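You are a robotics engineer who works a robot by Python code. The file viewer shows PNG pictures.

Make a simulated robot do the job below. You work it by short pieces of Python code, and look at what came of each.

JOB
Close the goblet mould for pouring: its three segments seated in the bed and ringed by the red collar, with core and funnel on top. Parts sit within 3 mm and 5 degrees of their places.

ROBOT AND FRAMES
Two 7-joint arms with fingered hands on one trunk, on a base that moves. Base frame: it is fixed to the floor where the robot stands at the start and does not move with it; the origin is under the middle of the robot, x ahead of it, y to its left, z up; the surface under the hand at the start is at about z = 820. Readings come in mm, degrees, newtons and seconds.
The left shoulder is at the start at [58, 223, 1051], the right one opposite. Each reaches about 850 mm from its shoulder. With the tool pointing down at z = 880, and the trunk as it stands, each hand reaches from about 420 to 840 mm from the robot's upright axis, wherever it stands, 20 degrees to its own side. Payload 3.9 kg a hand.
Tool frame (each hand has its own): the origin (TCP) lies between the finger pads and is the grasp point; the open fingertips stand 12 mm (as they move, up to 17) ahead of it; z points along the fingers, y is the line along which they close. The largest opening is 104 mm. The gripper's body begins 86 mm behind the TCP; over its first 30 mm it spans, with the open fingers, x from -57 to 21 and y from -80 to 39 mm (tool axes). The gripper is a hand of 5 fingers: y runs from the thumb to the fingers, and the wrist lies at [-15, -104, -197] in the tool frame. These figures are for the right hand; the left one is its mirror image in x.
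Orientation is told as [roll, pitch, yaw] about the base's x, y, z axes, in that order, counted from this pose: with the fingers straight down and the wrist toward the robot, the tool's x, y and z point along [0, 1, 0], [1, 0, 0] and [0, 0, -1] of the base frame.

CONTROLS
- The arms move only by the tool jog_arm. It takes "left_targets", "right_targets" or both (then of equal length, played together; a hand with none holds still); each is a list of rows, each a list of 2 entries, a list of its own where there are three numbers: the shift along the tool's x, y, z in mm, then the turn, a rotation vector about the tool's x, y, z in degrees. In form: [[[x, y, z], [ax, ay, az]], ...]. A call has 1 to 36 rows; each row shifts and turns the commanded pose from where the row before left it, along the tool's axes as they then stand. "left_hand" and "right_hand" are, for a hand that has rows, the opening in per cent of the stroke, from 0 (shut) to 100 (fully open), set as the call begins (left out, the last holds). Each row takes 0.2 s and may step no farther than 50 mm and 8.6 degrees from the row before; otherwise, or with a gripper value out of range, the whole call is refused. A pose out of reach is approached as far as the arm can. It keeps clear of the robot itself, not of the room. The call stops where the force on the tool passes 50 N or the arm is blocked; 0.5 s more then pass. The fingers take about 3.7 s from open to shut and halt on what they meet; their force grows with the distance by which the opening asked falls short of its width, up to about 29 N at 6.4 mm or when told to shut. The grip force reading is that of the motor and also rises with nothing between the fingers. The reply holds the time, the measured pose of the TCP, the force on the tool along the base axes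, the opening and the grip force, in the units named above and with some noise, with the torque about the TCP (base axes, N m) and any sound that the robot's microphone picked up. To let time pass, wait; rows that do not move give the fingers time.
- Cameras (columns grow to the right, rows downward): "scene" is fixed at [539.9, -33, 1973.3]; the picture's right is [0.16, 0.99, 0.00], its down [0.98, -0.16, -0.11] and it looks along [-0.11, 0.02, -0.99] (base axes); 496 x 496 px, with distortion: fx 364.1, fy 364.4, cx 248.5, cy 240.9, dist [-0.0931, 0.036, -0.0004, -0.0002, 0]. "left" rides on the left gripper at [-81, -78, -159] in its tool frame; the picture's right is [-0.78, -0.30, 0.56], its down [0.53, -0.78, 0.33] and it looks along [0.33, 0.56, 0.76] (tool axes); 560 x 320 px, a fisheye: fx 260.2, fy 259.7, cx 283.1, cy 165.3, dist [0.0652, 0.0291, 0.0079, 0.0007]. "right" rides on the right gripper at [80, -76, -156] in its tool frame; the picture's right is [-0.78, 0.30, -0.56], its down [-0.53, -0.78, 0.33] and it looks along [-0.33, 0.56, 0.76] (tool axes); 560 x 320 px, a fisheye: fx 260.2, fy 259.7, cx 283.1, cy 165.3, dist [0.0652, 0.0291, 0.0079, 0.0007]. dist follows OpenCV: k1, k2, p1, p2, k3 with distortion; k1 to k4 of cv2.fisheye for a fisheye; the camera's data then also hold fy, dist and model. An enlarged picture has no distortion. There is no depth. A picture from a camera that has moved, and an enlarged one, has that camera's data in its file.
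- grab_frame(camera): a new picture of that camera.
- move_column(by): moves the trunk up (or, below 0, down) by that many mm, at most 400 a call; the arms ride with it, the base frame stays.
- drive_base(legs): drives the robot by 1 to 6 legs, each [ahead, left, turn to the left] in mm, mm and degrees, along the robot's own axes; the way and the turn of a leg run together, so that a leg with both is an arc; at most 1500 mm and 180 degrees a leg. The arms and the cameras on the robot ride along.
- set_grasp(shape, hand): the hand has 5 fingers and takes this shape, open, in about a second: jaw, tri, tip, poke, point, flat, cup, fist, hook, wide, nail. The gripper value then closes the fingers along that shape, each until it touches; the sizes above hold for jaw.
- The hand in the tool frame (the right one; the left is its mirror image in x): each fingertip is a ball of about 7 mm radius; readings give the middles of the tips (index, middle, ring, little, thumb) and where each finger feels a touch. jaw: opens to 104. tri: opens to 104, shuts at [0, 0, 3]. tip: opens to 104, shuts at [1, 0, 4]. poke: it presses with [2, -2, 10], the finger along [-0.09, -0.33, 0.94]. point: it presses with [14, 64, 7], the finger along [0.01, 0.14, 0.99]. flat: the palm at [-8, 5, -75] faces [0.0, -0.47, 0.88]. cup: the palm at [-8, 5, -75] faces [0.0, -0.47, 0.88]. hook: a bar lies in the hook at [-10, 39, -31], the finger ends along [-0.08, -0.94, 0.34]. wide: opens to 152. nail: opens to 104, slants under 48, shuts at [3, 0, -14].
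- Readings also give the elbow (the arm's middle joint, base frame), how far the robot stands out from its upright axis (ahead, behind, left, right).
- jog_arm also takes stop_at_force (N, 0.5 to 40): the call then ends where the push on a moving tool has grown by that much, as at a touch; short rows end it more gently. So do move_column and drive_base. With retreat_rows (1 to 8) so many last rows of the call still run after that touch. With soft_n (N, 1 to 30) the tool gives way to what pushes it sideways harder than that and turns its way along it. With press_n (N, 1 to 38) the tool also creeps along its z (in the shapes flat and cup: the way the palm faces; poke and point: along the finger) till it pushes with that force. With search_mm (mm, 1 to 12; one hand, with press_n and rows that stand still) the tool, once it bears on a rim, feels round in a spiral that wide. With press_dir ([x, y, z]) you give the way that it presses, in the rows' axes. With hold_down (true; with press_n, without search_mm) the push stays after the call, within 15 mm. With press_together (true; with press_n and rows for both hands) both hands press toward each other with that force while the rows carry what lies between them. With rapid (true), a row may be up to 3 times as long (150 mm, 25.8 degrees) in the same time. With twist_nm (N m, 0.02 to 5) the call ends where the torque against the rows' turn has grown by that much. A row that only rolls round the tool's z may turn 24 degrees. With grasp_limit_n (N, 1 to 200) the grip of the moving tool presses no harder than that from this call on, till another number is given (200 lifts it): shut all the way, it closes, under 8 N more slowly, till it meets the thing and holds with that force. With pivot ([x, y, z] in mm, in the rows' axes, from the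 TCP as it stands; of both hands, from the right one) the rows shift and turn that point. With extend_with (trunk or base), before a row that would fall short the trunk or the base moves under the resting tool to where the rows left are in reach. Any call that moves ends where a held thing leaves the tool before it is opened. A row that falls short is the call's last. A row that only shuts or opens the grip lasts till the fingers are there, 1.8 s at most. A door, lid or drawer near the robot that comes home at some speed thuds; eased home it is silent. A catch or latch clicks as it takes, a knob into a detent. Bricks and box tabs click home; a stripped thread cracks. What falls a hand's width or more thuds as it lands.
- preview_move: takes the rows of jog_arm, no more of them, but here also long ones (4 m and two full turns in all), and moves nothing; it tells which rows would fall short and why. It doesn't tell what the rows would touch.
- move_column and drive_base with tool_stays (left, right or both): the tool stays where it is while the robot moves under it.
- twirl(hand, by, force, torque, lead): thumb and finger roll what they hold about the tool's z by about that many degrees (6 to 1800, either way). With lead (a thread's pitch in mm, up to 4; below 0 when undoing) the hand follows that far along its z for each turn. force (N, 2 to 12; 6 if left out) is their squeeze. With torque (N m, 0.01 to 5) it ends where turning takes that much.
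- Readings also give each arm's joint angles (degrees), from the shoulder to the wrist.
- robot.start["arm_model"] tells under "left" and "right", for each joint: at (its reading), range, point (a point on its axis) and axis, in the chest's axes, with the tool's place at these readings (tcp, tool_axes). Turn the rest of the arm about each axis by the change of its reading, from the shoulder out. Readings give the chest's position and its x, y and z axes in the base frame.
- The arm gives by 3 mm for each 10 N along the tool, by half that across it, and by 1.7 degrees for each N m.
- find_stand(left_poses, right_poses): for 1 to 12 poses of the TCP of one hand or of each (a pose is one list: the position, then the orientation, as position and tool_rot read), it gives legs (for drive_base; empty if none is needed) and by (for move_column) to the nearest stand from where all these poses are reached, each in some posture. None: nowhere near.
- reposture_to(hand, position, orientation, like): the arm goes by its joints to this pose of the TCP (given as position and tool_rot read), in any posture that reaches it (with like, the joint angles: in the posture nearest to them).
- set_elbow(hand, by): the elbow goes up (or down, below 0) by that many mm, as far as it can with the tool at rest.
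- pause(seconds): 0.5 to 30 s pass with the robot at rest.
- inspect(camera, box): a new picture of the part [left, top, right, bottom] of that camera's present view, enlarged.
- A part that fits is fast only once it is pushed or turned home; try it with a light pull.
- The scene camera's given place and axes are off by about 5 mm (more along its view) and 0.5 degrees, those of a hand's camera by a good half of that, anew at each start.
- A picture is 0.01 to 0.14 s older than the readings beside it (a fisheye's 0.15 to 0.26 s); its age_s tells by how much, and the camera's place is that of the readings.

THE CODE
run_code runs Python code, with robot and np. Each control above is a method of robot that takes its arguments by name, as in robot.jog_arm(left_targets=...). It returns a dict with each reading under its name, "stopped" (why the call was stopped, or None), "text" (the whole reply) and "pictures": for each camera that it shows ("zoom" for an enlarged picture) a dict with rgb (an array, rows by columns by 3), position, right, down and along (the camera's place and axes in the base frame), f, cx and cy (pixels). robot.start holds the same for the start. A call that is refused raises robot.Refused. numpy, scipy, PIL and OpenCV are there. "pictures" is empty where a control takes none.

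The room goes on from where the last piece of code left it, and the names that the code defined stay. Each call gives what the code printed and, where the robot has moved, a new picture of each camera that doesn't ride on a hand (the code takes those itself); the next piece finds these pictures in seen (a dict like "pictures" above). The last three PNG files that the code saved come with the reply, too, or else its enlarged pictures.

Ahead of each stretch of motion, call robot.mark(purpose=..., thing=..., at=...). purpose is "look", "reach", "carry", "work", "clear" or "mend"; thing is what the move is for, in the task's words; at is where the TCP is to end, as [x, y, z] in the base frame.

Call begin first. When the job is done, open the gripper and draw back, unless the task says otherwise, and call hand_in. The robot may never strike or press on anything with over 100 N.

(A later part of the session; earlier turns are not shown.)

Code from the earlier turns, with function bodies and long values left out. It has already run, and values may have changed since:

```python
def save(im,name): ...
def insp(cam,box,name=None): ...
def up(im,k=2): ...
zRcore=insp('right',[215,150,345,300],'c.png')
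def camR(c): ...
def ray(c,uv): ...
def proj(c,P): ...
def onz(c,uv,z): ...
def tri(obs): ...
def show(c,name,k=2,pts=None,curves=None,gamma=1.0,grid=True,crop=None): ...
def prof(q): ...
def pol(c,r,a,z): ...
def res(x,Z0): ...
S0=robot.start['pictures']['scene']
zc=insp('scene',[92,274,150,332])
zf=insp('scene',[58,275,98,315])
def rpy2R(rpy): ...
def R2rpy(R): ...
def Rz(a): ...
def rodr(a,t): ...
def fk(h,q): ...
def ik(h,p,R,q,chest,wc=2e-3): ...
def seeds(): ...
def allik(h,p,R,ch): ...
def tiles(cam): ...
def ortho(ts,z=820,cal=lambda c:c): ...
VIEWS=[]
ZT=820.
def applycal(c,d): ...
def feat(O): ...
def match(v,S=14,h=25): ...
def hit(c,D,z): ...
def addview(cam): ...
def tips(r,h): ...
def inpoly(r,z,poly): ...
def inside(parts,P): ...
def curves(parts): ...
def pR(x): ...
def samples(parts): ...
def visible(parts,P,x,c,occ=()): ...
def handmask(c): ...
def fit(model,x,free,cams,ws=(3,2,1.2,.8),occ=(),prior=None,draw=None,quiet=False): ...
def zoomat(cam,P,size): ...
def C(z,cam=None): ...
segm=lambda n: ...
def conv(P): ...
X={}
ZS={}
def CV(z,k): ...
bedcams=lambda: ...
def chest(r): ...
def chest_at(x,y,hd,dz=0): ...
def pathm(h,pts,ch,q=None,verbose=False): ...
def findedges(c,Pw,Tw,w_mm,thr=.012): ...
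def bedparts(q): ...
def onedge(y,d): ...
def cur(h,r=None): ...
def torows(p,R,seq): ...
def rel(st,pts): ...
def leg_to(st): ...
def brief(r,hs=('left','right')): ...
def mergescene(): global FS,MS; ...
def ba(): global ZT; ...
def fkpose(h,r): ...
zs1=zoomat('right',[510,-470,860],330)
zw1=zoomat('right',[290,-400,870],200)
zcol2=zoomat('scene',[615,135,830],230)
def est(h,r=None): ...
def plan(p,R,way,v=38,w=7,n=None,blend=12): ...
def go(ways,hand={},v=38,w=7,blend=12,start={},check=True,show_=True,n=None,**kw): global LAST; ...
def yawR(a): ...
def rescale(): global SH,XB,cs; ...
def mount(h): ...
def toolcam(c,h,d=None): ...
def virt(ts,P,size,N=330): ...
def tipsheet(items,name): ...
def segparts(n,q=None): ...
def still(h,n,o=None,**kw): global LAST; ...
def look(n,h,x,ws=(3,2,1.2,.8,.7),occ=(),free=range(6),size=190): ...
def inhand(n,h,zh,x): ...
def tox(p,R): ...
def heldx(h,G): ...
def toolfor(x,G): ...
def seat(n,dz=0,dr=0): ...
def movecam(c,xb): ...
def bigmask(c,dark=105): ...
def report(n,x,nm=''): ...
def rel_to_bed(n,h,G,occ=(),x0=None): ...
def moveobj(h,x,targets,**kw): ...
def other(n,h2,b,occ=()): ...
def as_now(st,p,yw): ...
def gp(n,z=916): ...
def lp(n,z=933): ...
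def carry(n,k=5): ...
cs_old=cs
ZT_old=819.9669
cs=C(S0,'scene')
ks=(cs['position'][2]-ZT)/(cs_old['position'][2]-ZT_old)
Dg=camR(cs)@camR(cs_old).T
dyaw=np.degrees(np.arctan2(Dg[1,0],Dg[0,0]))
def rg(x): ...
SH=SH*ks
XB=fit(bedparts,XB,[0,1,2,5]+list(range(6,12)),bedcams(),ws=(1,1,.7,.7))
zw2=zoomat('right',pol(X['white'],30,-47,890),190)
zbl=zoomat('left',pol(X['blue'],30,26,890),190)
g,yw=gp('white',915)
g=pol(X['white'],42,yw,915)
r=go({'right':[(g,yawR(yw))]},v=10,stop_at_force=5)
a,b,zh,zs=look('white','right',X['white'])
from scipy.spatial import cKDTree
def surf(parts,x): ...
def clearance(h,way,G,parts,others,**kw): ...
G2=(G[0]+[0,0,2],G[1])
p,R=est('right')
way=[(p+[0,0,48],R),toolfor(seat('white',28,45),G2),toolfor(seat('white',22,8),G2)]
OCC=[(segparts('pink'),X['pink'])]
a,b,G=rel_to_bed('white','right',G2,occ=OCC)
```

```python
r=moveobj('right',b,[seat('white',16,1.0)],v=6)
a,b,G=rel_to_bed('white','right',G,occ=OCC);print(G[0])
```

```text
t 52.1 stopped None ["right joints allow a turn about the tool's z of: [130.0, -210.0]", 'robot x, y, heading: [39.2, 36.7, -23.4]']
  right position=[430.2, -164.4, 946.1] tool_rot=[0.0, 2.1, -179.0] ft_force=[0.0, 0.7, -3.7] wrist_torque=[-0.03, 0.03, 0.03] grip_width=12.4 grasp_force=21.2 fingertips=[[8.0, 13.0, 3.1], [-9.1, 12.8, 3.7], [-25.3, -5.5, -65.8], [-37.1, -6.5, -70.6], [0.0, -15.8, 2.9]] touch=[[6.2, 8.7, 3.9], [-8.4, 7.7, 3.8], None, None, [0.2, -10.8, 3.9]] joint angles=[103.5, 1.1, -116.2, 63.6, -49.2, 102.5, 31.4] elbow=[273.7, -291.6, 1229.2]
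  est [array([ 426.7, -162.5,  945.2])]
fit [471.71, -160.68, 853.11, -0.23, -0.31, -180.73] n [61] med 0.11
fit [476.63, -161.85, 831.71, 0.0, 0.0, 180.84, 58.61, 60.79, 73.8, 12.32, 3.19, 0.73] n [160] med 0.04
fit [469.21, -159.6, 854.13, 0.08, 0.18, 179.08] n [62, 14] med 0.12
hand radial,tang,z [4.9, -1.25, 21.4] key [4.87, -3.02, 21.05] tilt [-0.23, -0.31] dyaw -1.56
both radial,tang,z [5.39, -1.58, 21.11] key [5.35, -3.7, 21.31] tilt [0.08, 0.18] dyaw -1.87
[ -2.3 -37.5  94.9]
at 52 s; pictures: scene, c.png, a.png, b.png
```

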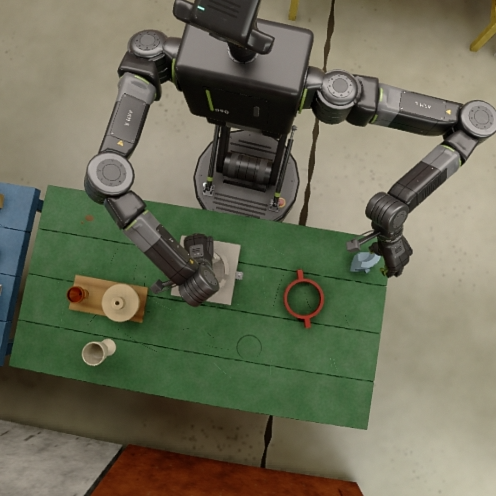

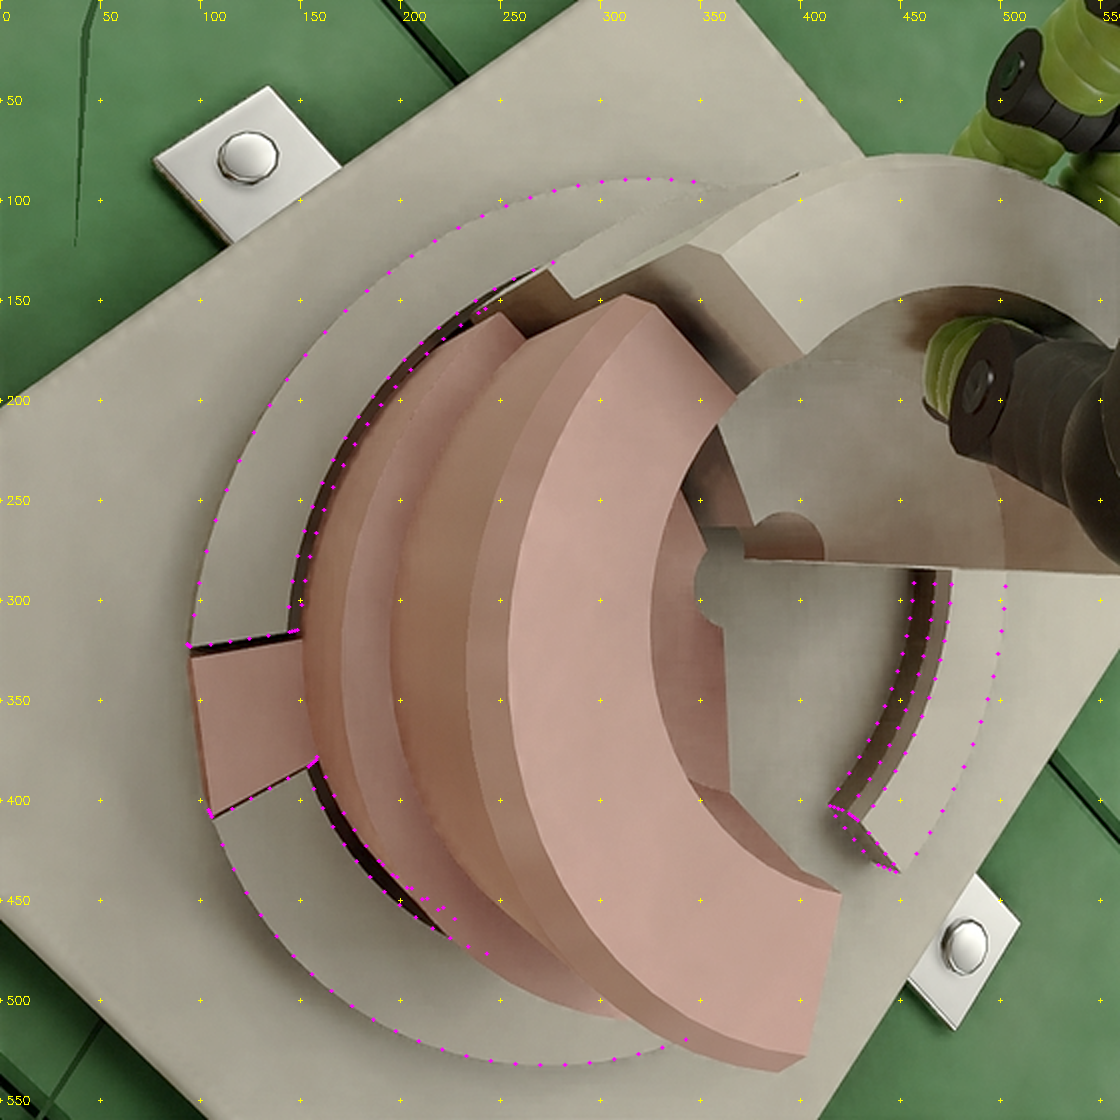

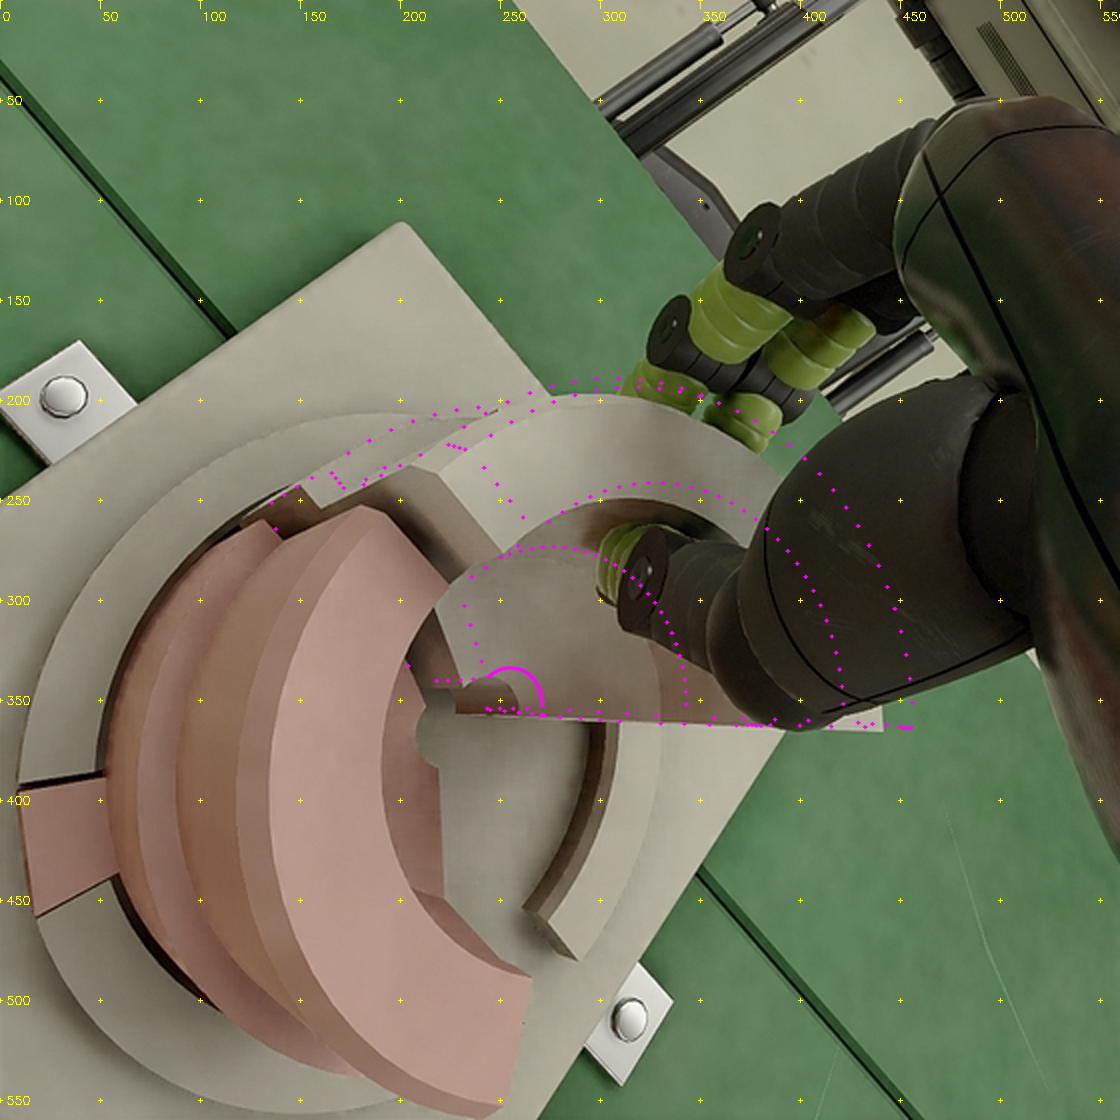

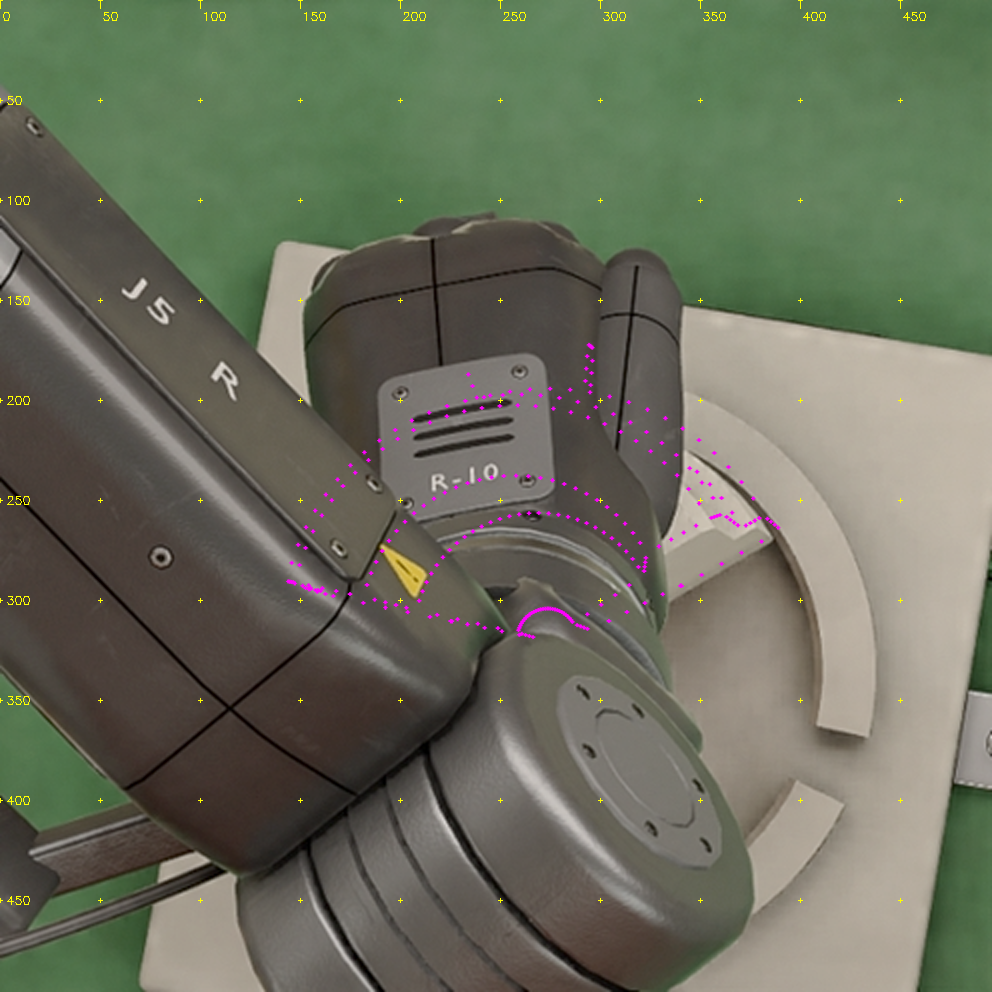

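```python
def heldx(h,G):
    z=robot.grab_frame(camera=h)['pictures'][h];c=C(z,h);tc=toolcam(z,h);Rw=camR(c)@camR(tc).T
    return tox(Rw@(G[0]-tc['position'])+c['position'],Rw@G[1])
a,b,G=rel_to_bed('white','right',G,occ=OCC,x0=seat('white',16,1)+[2,-.8,-1.3,0,0,0]);print(G[0])
```

```text
fit [473.31, -162.45, 847.71, -0.35, 0.5, -179.54] n [132] med 0.05
fit [476.63, -161.85, 831.71, 0.0, 0.0, 180.83, 58.61, 60.79, 73.8, 12.32, 3.19, 0.73] n [166] med 0.03
fit [471.3, -161.66, 848.97, -0.34, 0.49, -179.42] n [134, 7] med 0.06
hand radial,tang,z [3.32, 0.55, 16.0] key [3.32, 0.12, 16.58] tilt [-0.35, 0.5] dyaw -0.38
both radial,tang,z [3.33, 0.52, 15.95] key [3.33, 0.09, 16.51] tilt [-0.34, 0.49] dyaw -0.38
[ -0.5 -38.9 100.4]
at 52 s; pictures: c.png, a.png, b.png
```

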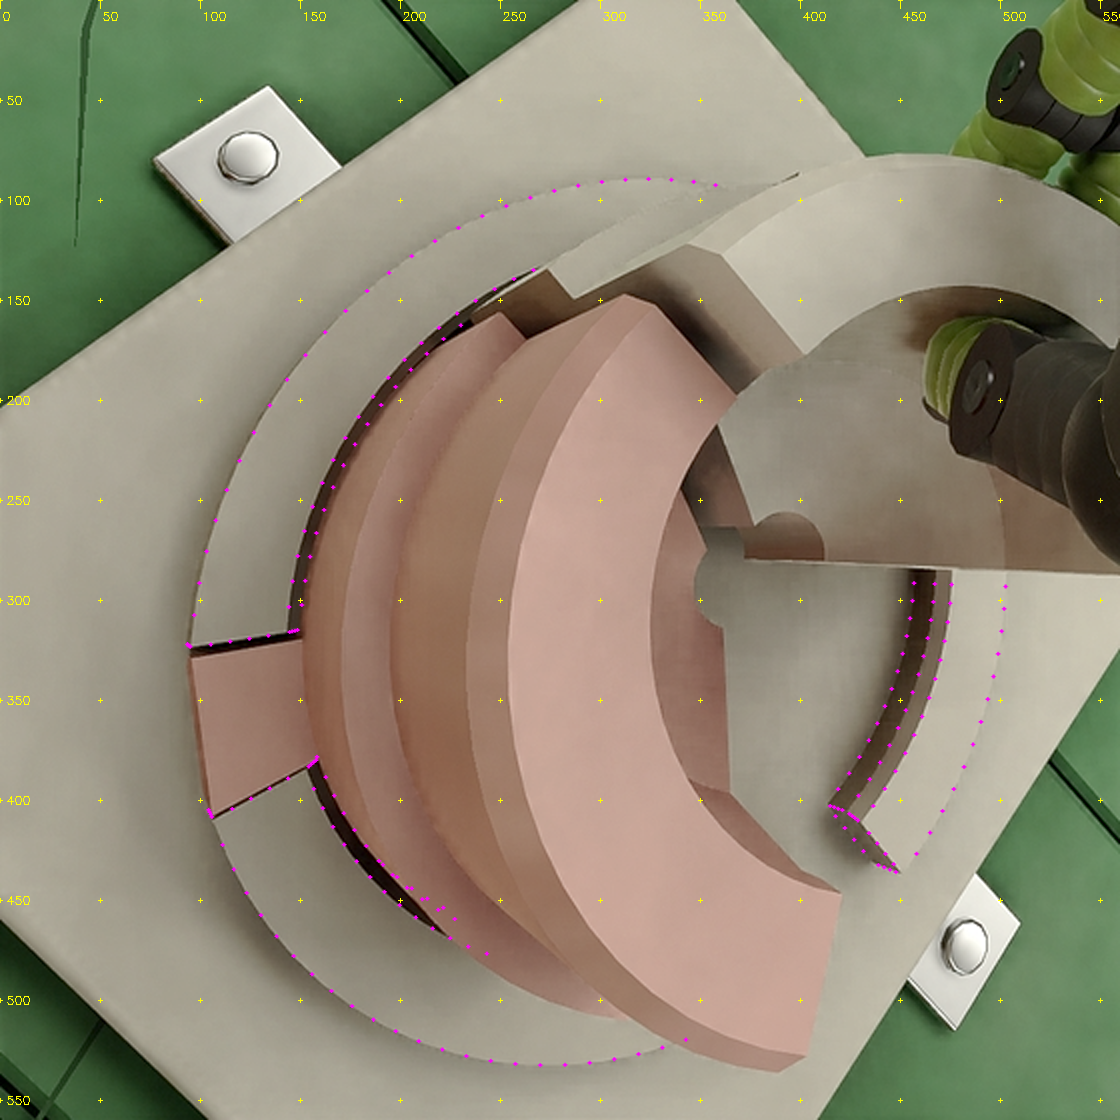

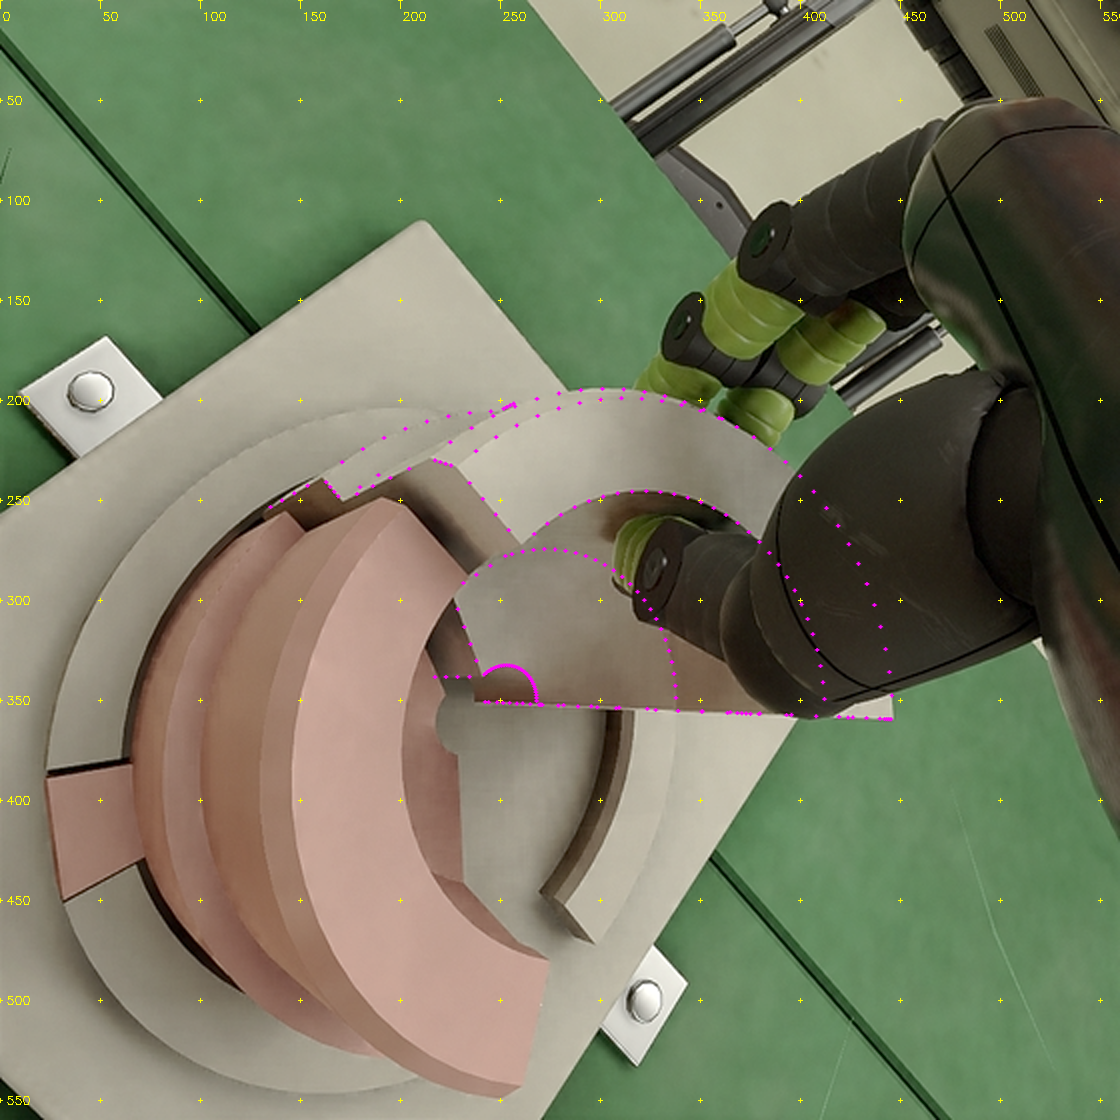

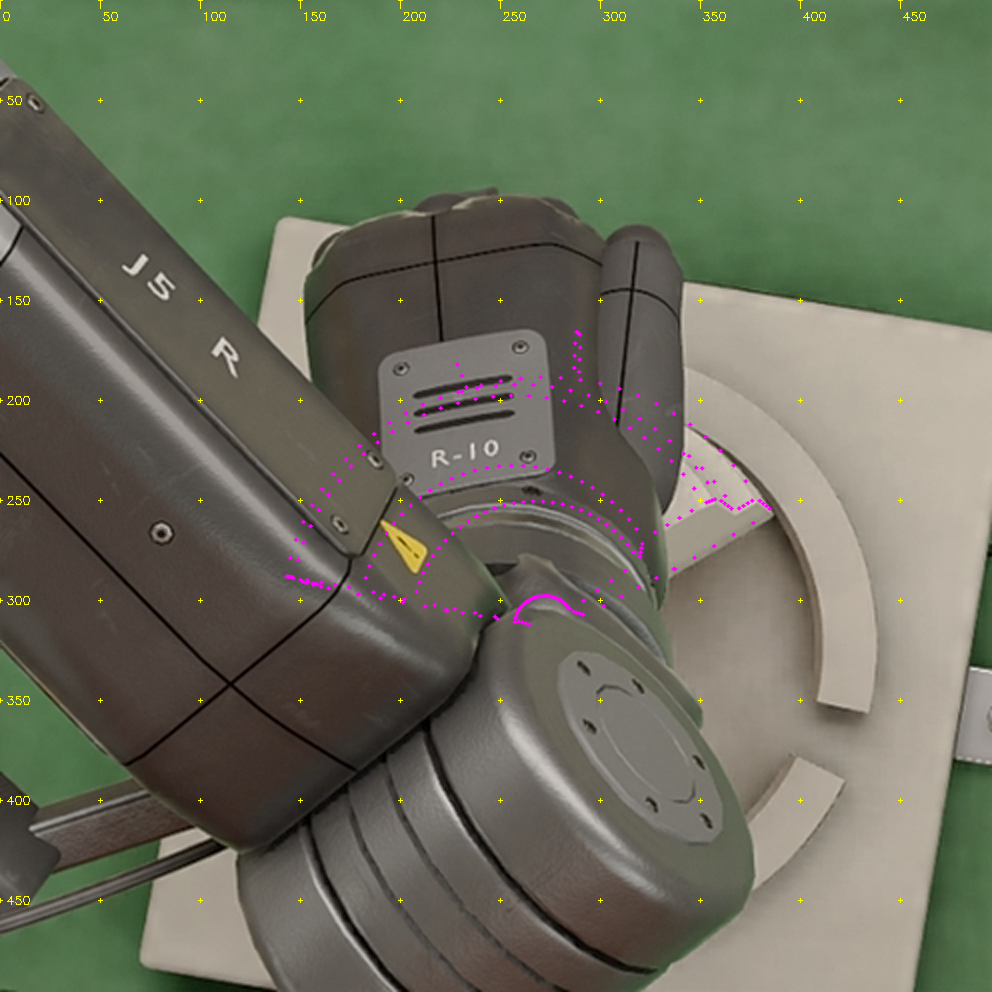

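```python
LAST=robot.pause(seconds=0.5);brief(LAST,['right']);print(est('right')[0])
a,b,G=rel_to_bed('white','right',G,occ=OCC);print(G[0])
```

```text
t 52.6 stopped None ['robot x, y, heading: [39.2, 36.7, -23.4]']
  right position=[430.1, -164.2, 946.1] tool_rot=[0.0, 2.1, -179.0] ft_force=[0.0, -0.6, -2.6] mean force=[-0.16, -0.05, -3.2] wrist_torque=[-0.02, 0.03, 0.03] grip_width=12.4 grasp_force=21.5 fingertips=[[8.0, 13.0, 3.1], [-9.1, 12.8, 3.7], [-25.3, -5.5, -65.8], [-37.1, -6.5, -70.6], [0.0, -15.8, 2.9]] touch=[[7.7, 8.1, 4.1], [-8.1, 7.5, 3.8], None, None, [0.2, -11.6, 3.6]] joint angles=[103.5, 1.1, -116.2, 63.6, -49.2, 102.5, 31.4] elbow=[273.7, -291.6, 1229.2]
[ 426.7 -162.5  945.2]
fit [473.26, -161.91, 847.64, -0.17, 0.48, -179.54] n [135] med 0.07
fit [475.7, -161.32, 831.71, 0.0, 0.0, 180.88, 58.61, 60.79, 73.8, 12.32, 3.19, 0.73] n [157] med 0.04
fit [472.26, -161.94, 849.45, -0.22, 0.55, -179.47] n [134, 20] med 0.08
hand radial,tang,z [2.45, 0.55, 15.92] key [2.45, 0.08, 16.47] tilt [-0.17, 0.48] dyaw -0.42
both radial,tang,z [2.38, 0.81, 16.43] key [2.38, 0.33, 17.05] tilt [-0.22, 0.55] dyaw -0.42
[ -0.8 -38.9 100.5]
at 53 s; pictures: scene, c.png, a.png, b.png
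```

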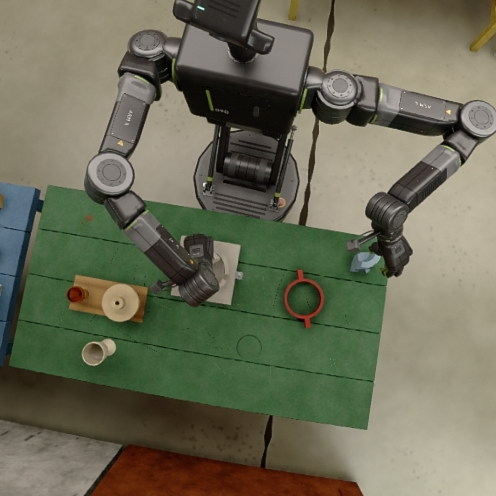

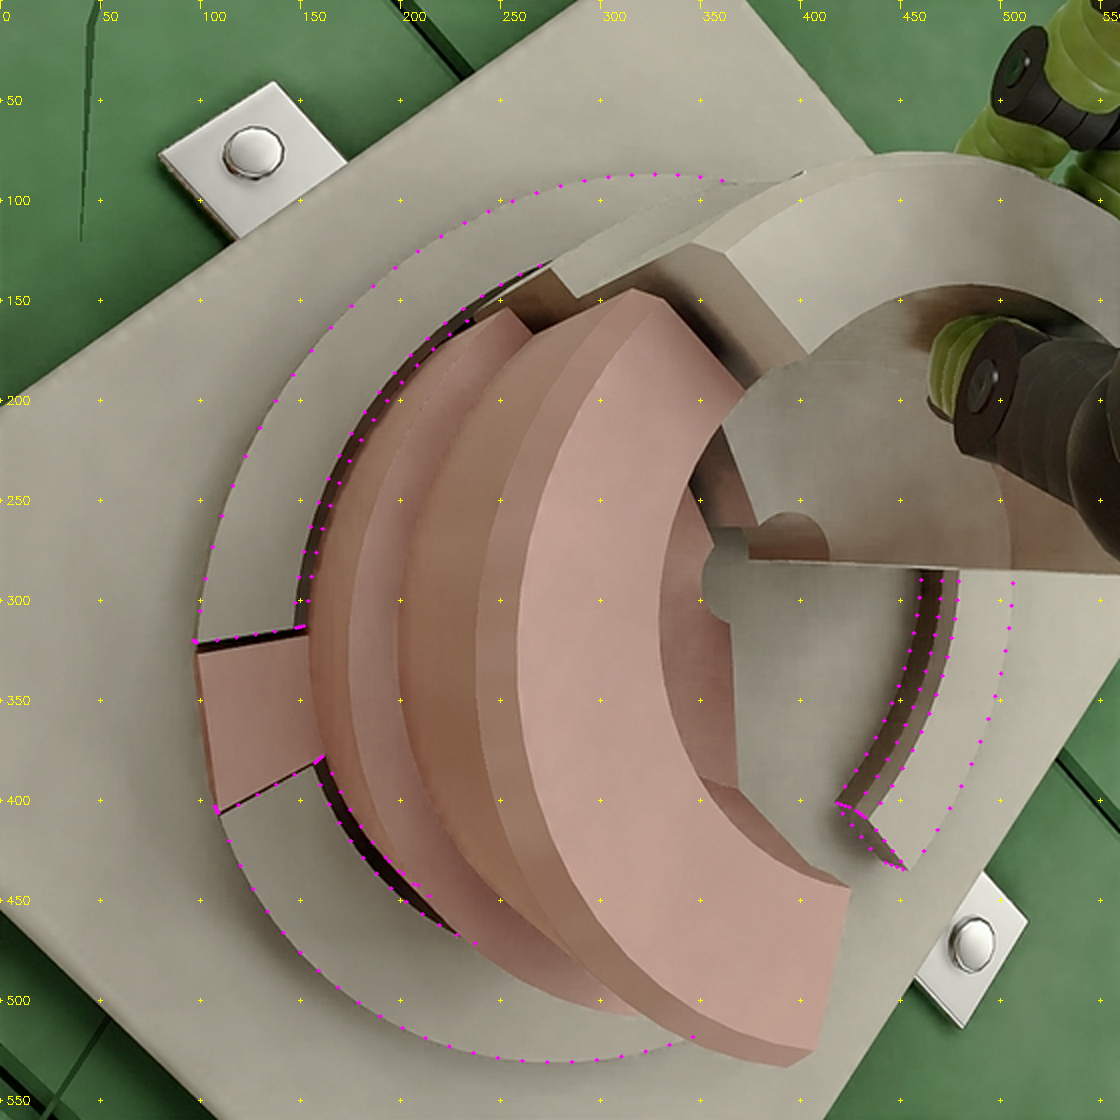

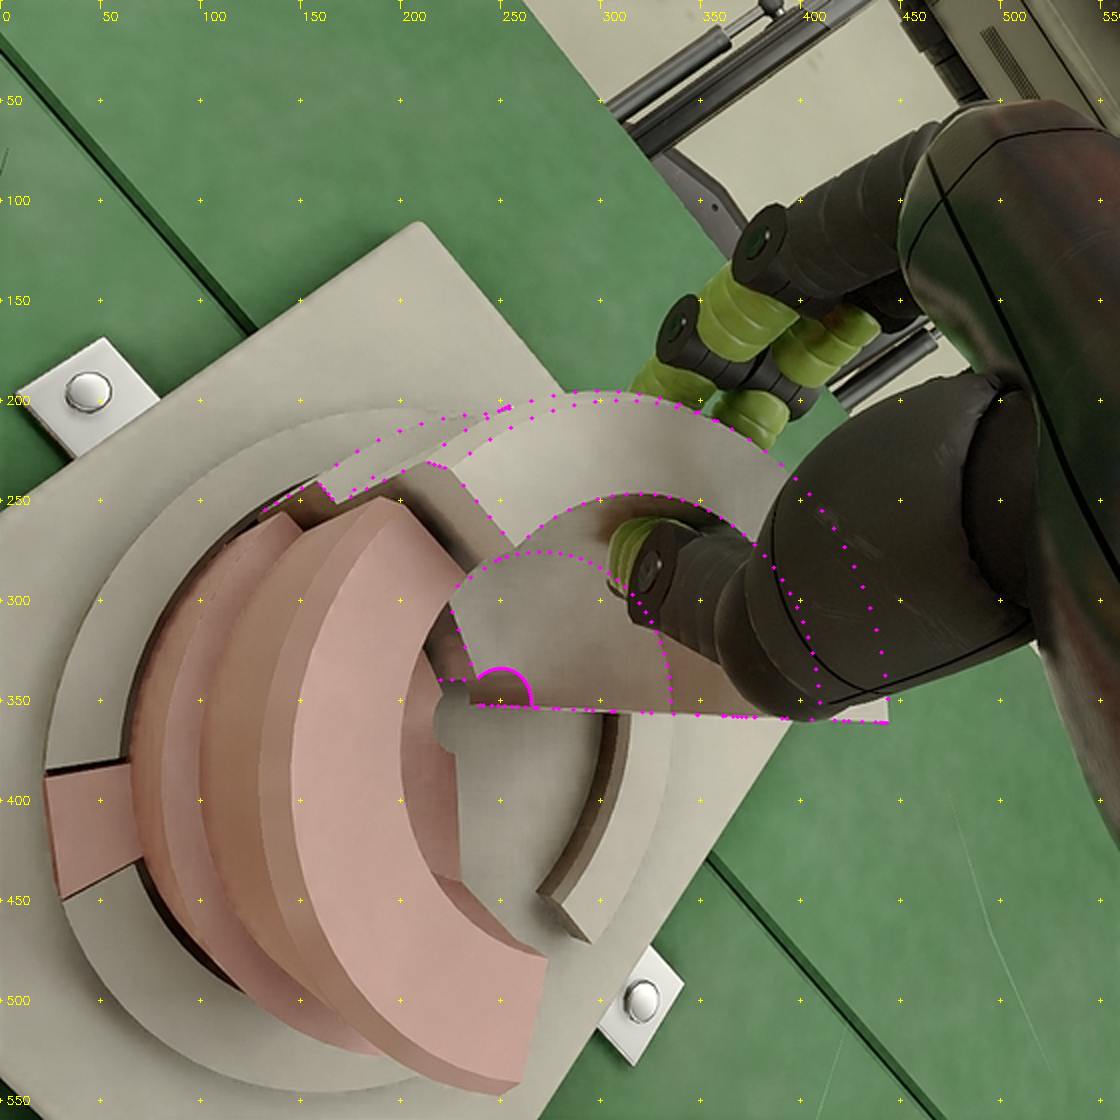

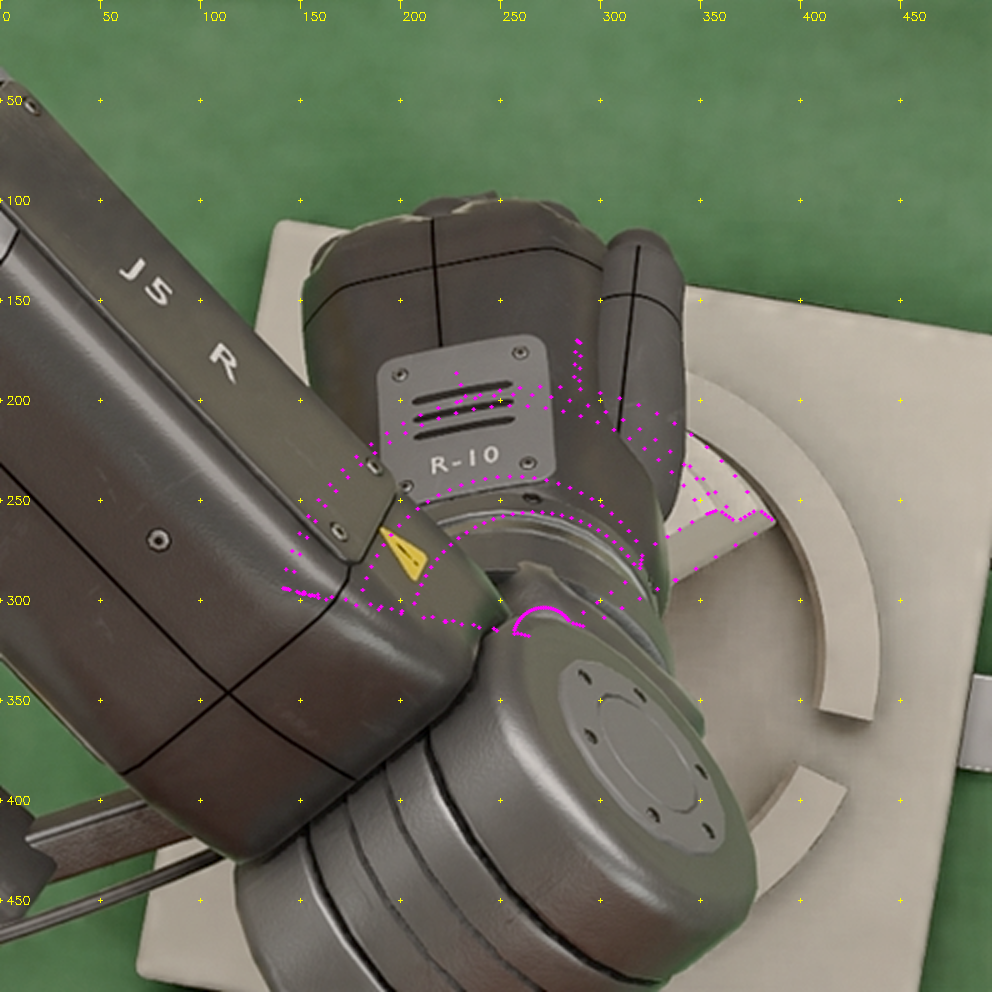

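```python
r=moveobj('right',b,[seat('white',14.5,.5),seat('white',-1.5,.7)],v=3,blend=0,stop_at_force=5)
a,b,G=rel_to_bed('white','right',G,occ=OCC);print(G[0])
```

```text
t 55.2 stopped stopped in row 9 (right hand): the force on the tool changed by as much as was asked; the commanded pose now lies on the row's line, as far along as the tool got ["right joints allow a turn about the tool's z of: [130.0, -210.0]", 'robot x, y, heading: [39.2, 36.7, -23.4]', "stopped in row 9 (right hand): the force on the tool changed by as much as was asked; the commanded pose now lies on the row's line, as far along as the tool got"]
  right position=[432.8, -163.0, 931.1] tool_rot=[-0.3, 2.9, -178.6] ft_force=[0.5, 0.6, -1.4] wrist_torque=[-0.03, 0.05, -0.04] grip_width=12.4 grasp_force=22.0 fingertips=[[8.0, 13.0, 3.1], [-9.5, 13.3, 3.1], [-25.3, -5.5, -65.8], [-37.1, -6.5, -70.6], [0.0, -15.8, 2.9]] touch=[[7.5, 8.2, 4.5], [-9.2, 7.9, 4.2], None, None, [-0.4, -10.7, 3.1]] joint angles=[102.1, 1.3, -116.6, 64.2, -50.6, 100.5, 30.9] elbow=[271.1, -294.3, 1224.2]
  est [array([ 426.7, -162.5,  929. ])]
fit [474.36, -161.7, 833.46, -0.19, -0.14, -179.05] n [106] med 0.03
fit [475.19, -161.79, 832.39, 0.0, 0.0, 180.98, 58.61, 60.79, 73.8, 12.32, 3.19, 0.73] n [158] med 0.05
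fit [473.8, -161.08, 834.36, -0.16, -0.05, -179.18] n [108, 23] med 0.06
hand radial,tang,z [0.83, -0.1, 1.07] key [0.83, -0.13, 0.92] tilt [-0.19, -0.14] dyaw -0.02
both radial,tang,z [0.82, -0.02, 1.33] key [0.82, -0.18, 1.27] tilt [-0.16, -0.05] dyaw -0.14
[ -0.5 -38.7 100.4]
at 55 s; pictures: scene, c.png, a.png, b.png
```

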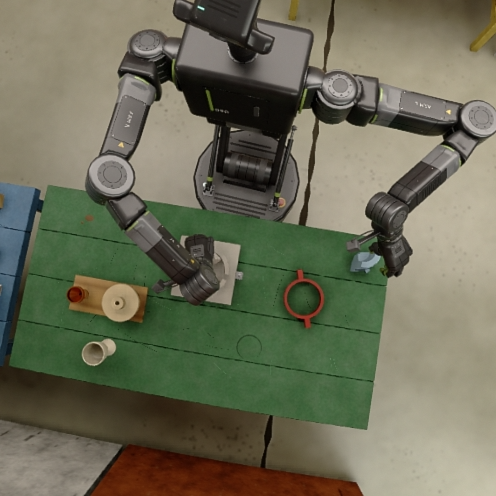

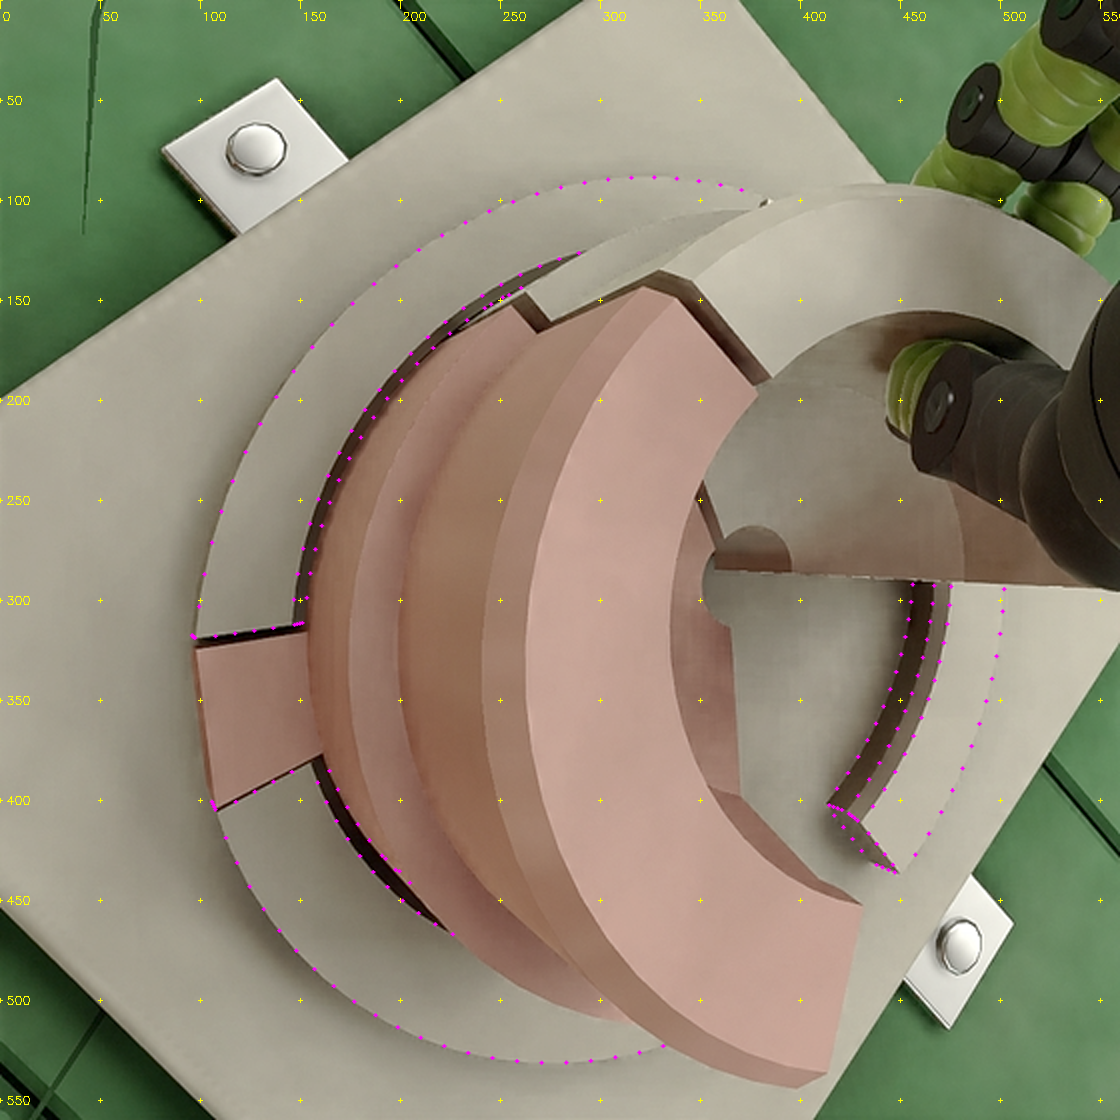

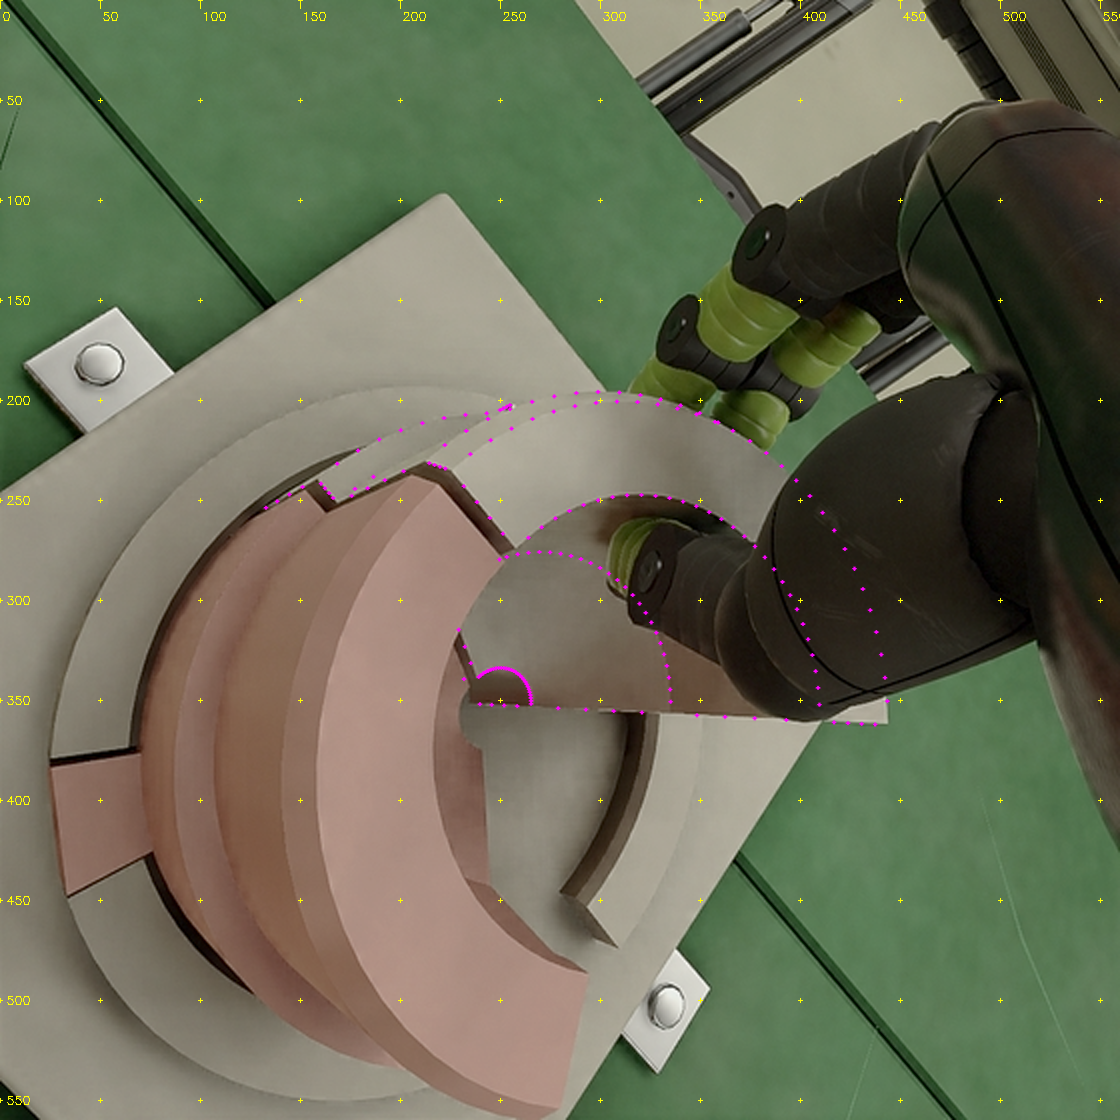

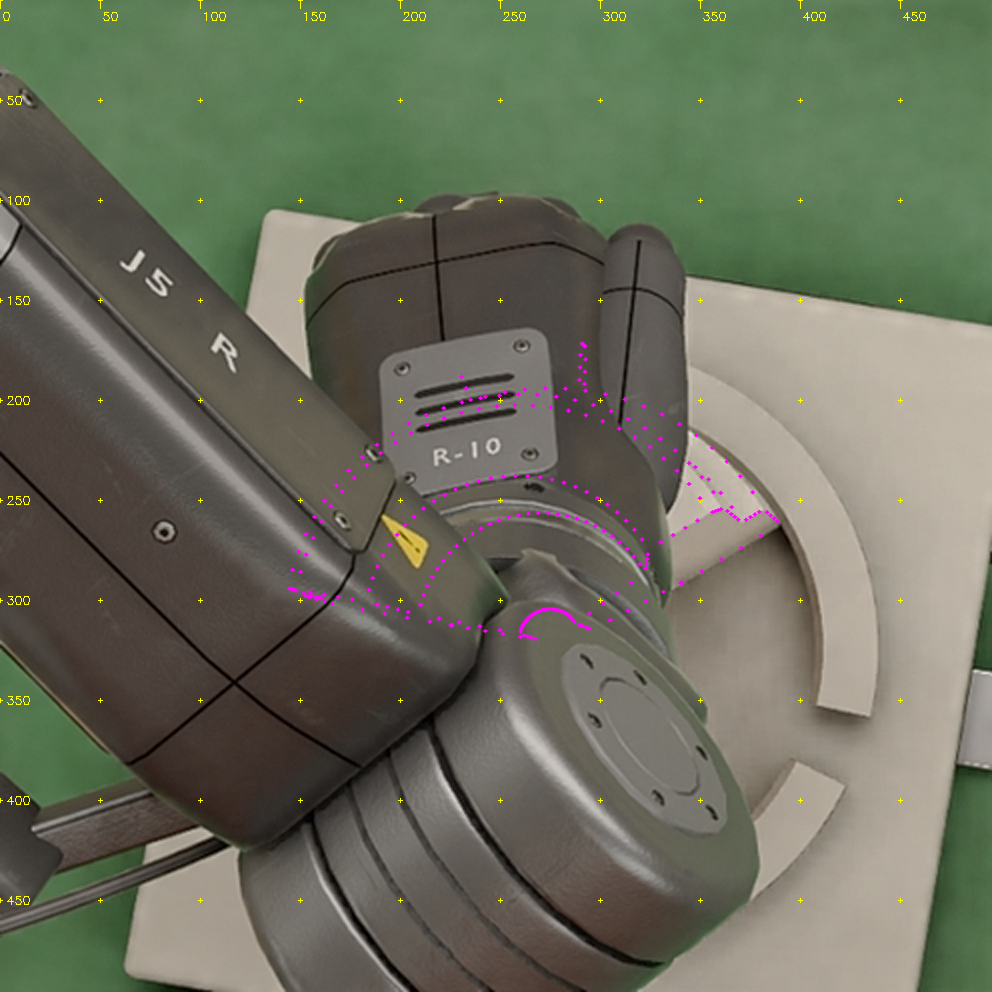

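```python
H2=lambda u,v:(u/2-.25,v/2-.25)
czc,czs,czR,czf=C(zc,'scene'),CV(zs1,5),CV(zRcore,1),C(zf,'scene')
pc,e=tri([(czc,H2(433,495)),(czs,H2(529,458)),(czR,(317,160))]);print(pc,e)
pf,e=tri([(czf,H2(421,490)),(czs,H2(908,611))]);print(pf,e)
print('disc',tri([(czc,H2(485,489)),(czs,H2(495,520))]))
print('funnel throat',tri([(czf,H2(554,475)),({'position':pf+[0,0,500],'right':np.array([0,1.,0]),'down':np.array([1.,0,0]),'along':np.array([0,0,-1.]),'f':100,'cx':0,'cy':0},(0,0))]))
def coreparts(q):
    rb,hb,rd,td,rh,rc=q
    return [([(rh,-2),(rc,0),(rb,0),(rb,-hb),(rd,-hb),(rd,-hb-td),(rh,-hb-td)],0,360,72,[0,1,2,3,4,5])]
XC=fit(coreparts,np.r_[pc,0,0,0,18,25,55,8,6.6,8],[0,1,2]+list(range(6,12)),[czc,czs,czR],ws=(4,3,2,1,.7),draw=[None,'a.png'])
def funparts(q):
    ro,ri,hc,hi=q
    return [([(ri,0),(ro,0),(ro,-hc),(9,-40),(6,-40),(3,-40),(ri,-hi)],0,360,60,[0,1,2,6])]
XF=fit(funparts,np.r_[pf,0,0,0,26,23,12,12],[0,1,2]+list(range(6,10)),[czf,czs],ws=(2,1.5,1,.7),draw=[None,'b.png'])
def colparts(q):
    ri,ro,h=q[:3]
    return [([(ri,0),(ro,0),(ro,h),(ri,h)],0,360,90,[0,1,2,3])]
P=np.array([612,131,830.]);colc=[C(zcol2)]+[virt([CV(t,k) for t in VIEWS[k]['t']],P,230,500) for k in (0,1,2,3)]
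XK=fit(colparts,[612,130,ZT,0,0,0,53,62,22],[0,1,6,7,8],colc,ws=(4,3,2,1,.7),draw=['c.png'])
```

```text
[ 531.9 -423.5  906.9] [0.2 0.2 0.3]
[ 487.  -556.3  885.2] [0.3 0.3]
disc (array([ 532.7, -422.9,  880.5]), array([0.8, 0.8]))
funnel throat (array([ 486.7, -556.3,  848.7]), array([0.2, 0.2]))
fit [531.87, -423.49, 906.93, 0.0, 0.0, 0.0, 17.79, 24.91, 55.67, 9.24, 6.93, 5.84] n [247, 270, 254] med 0.11
fit [486.54, -555.17, 886.99, 0.0, 0.0, 0.0, 25.92, 22.85, 12.07, 11.83] n [172, 162] med 0.08
fit [609.89, 128.35, 817.74, 0.0, 0.0, 0.0, 54.65, 58.53, 24.0] n [80, 46, 98, 75, 88] med 0.27
at 55 s; pictures: a.png, b.png, c.png
```

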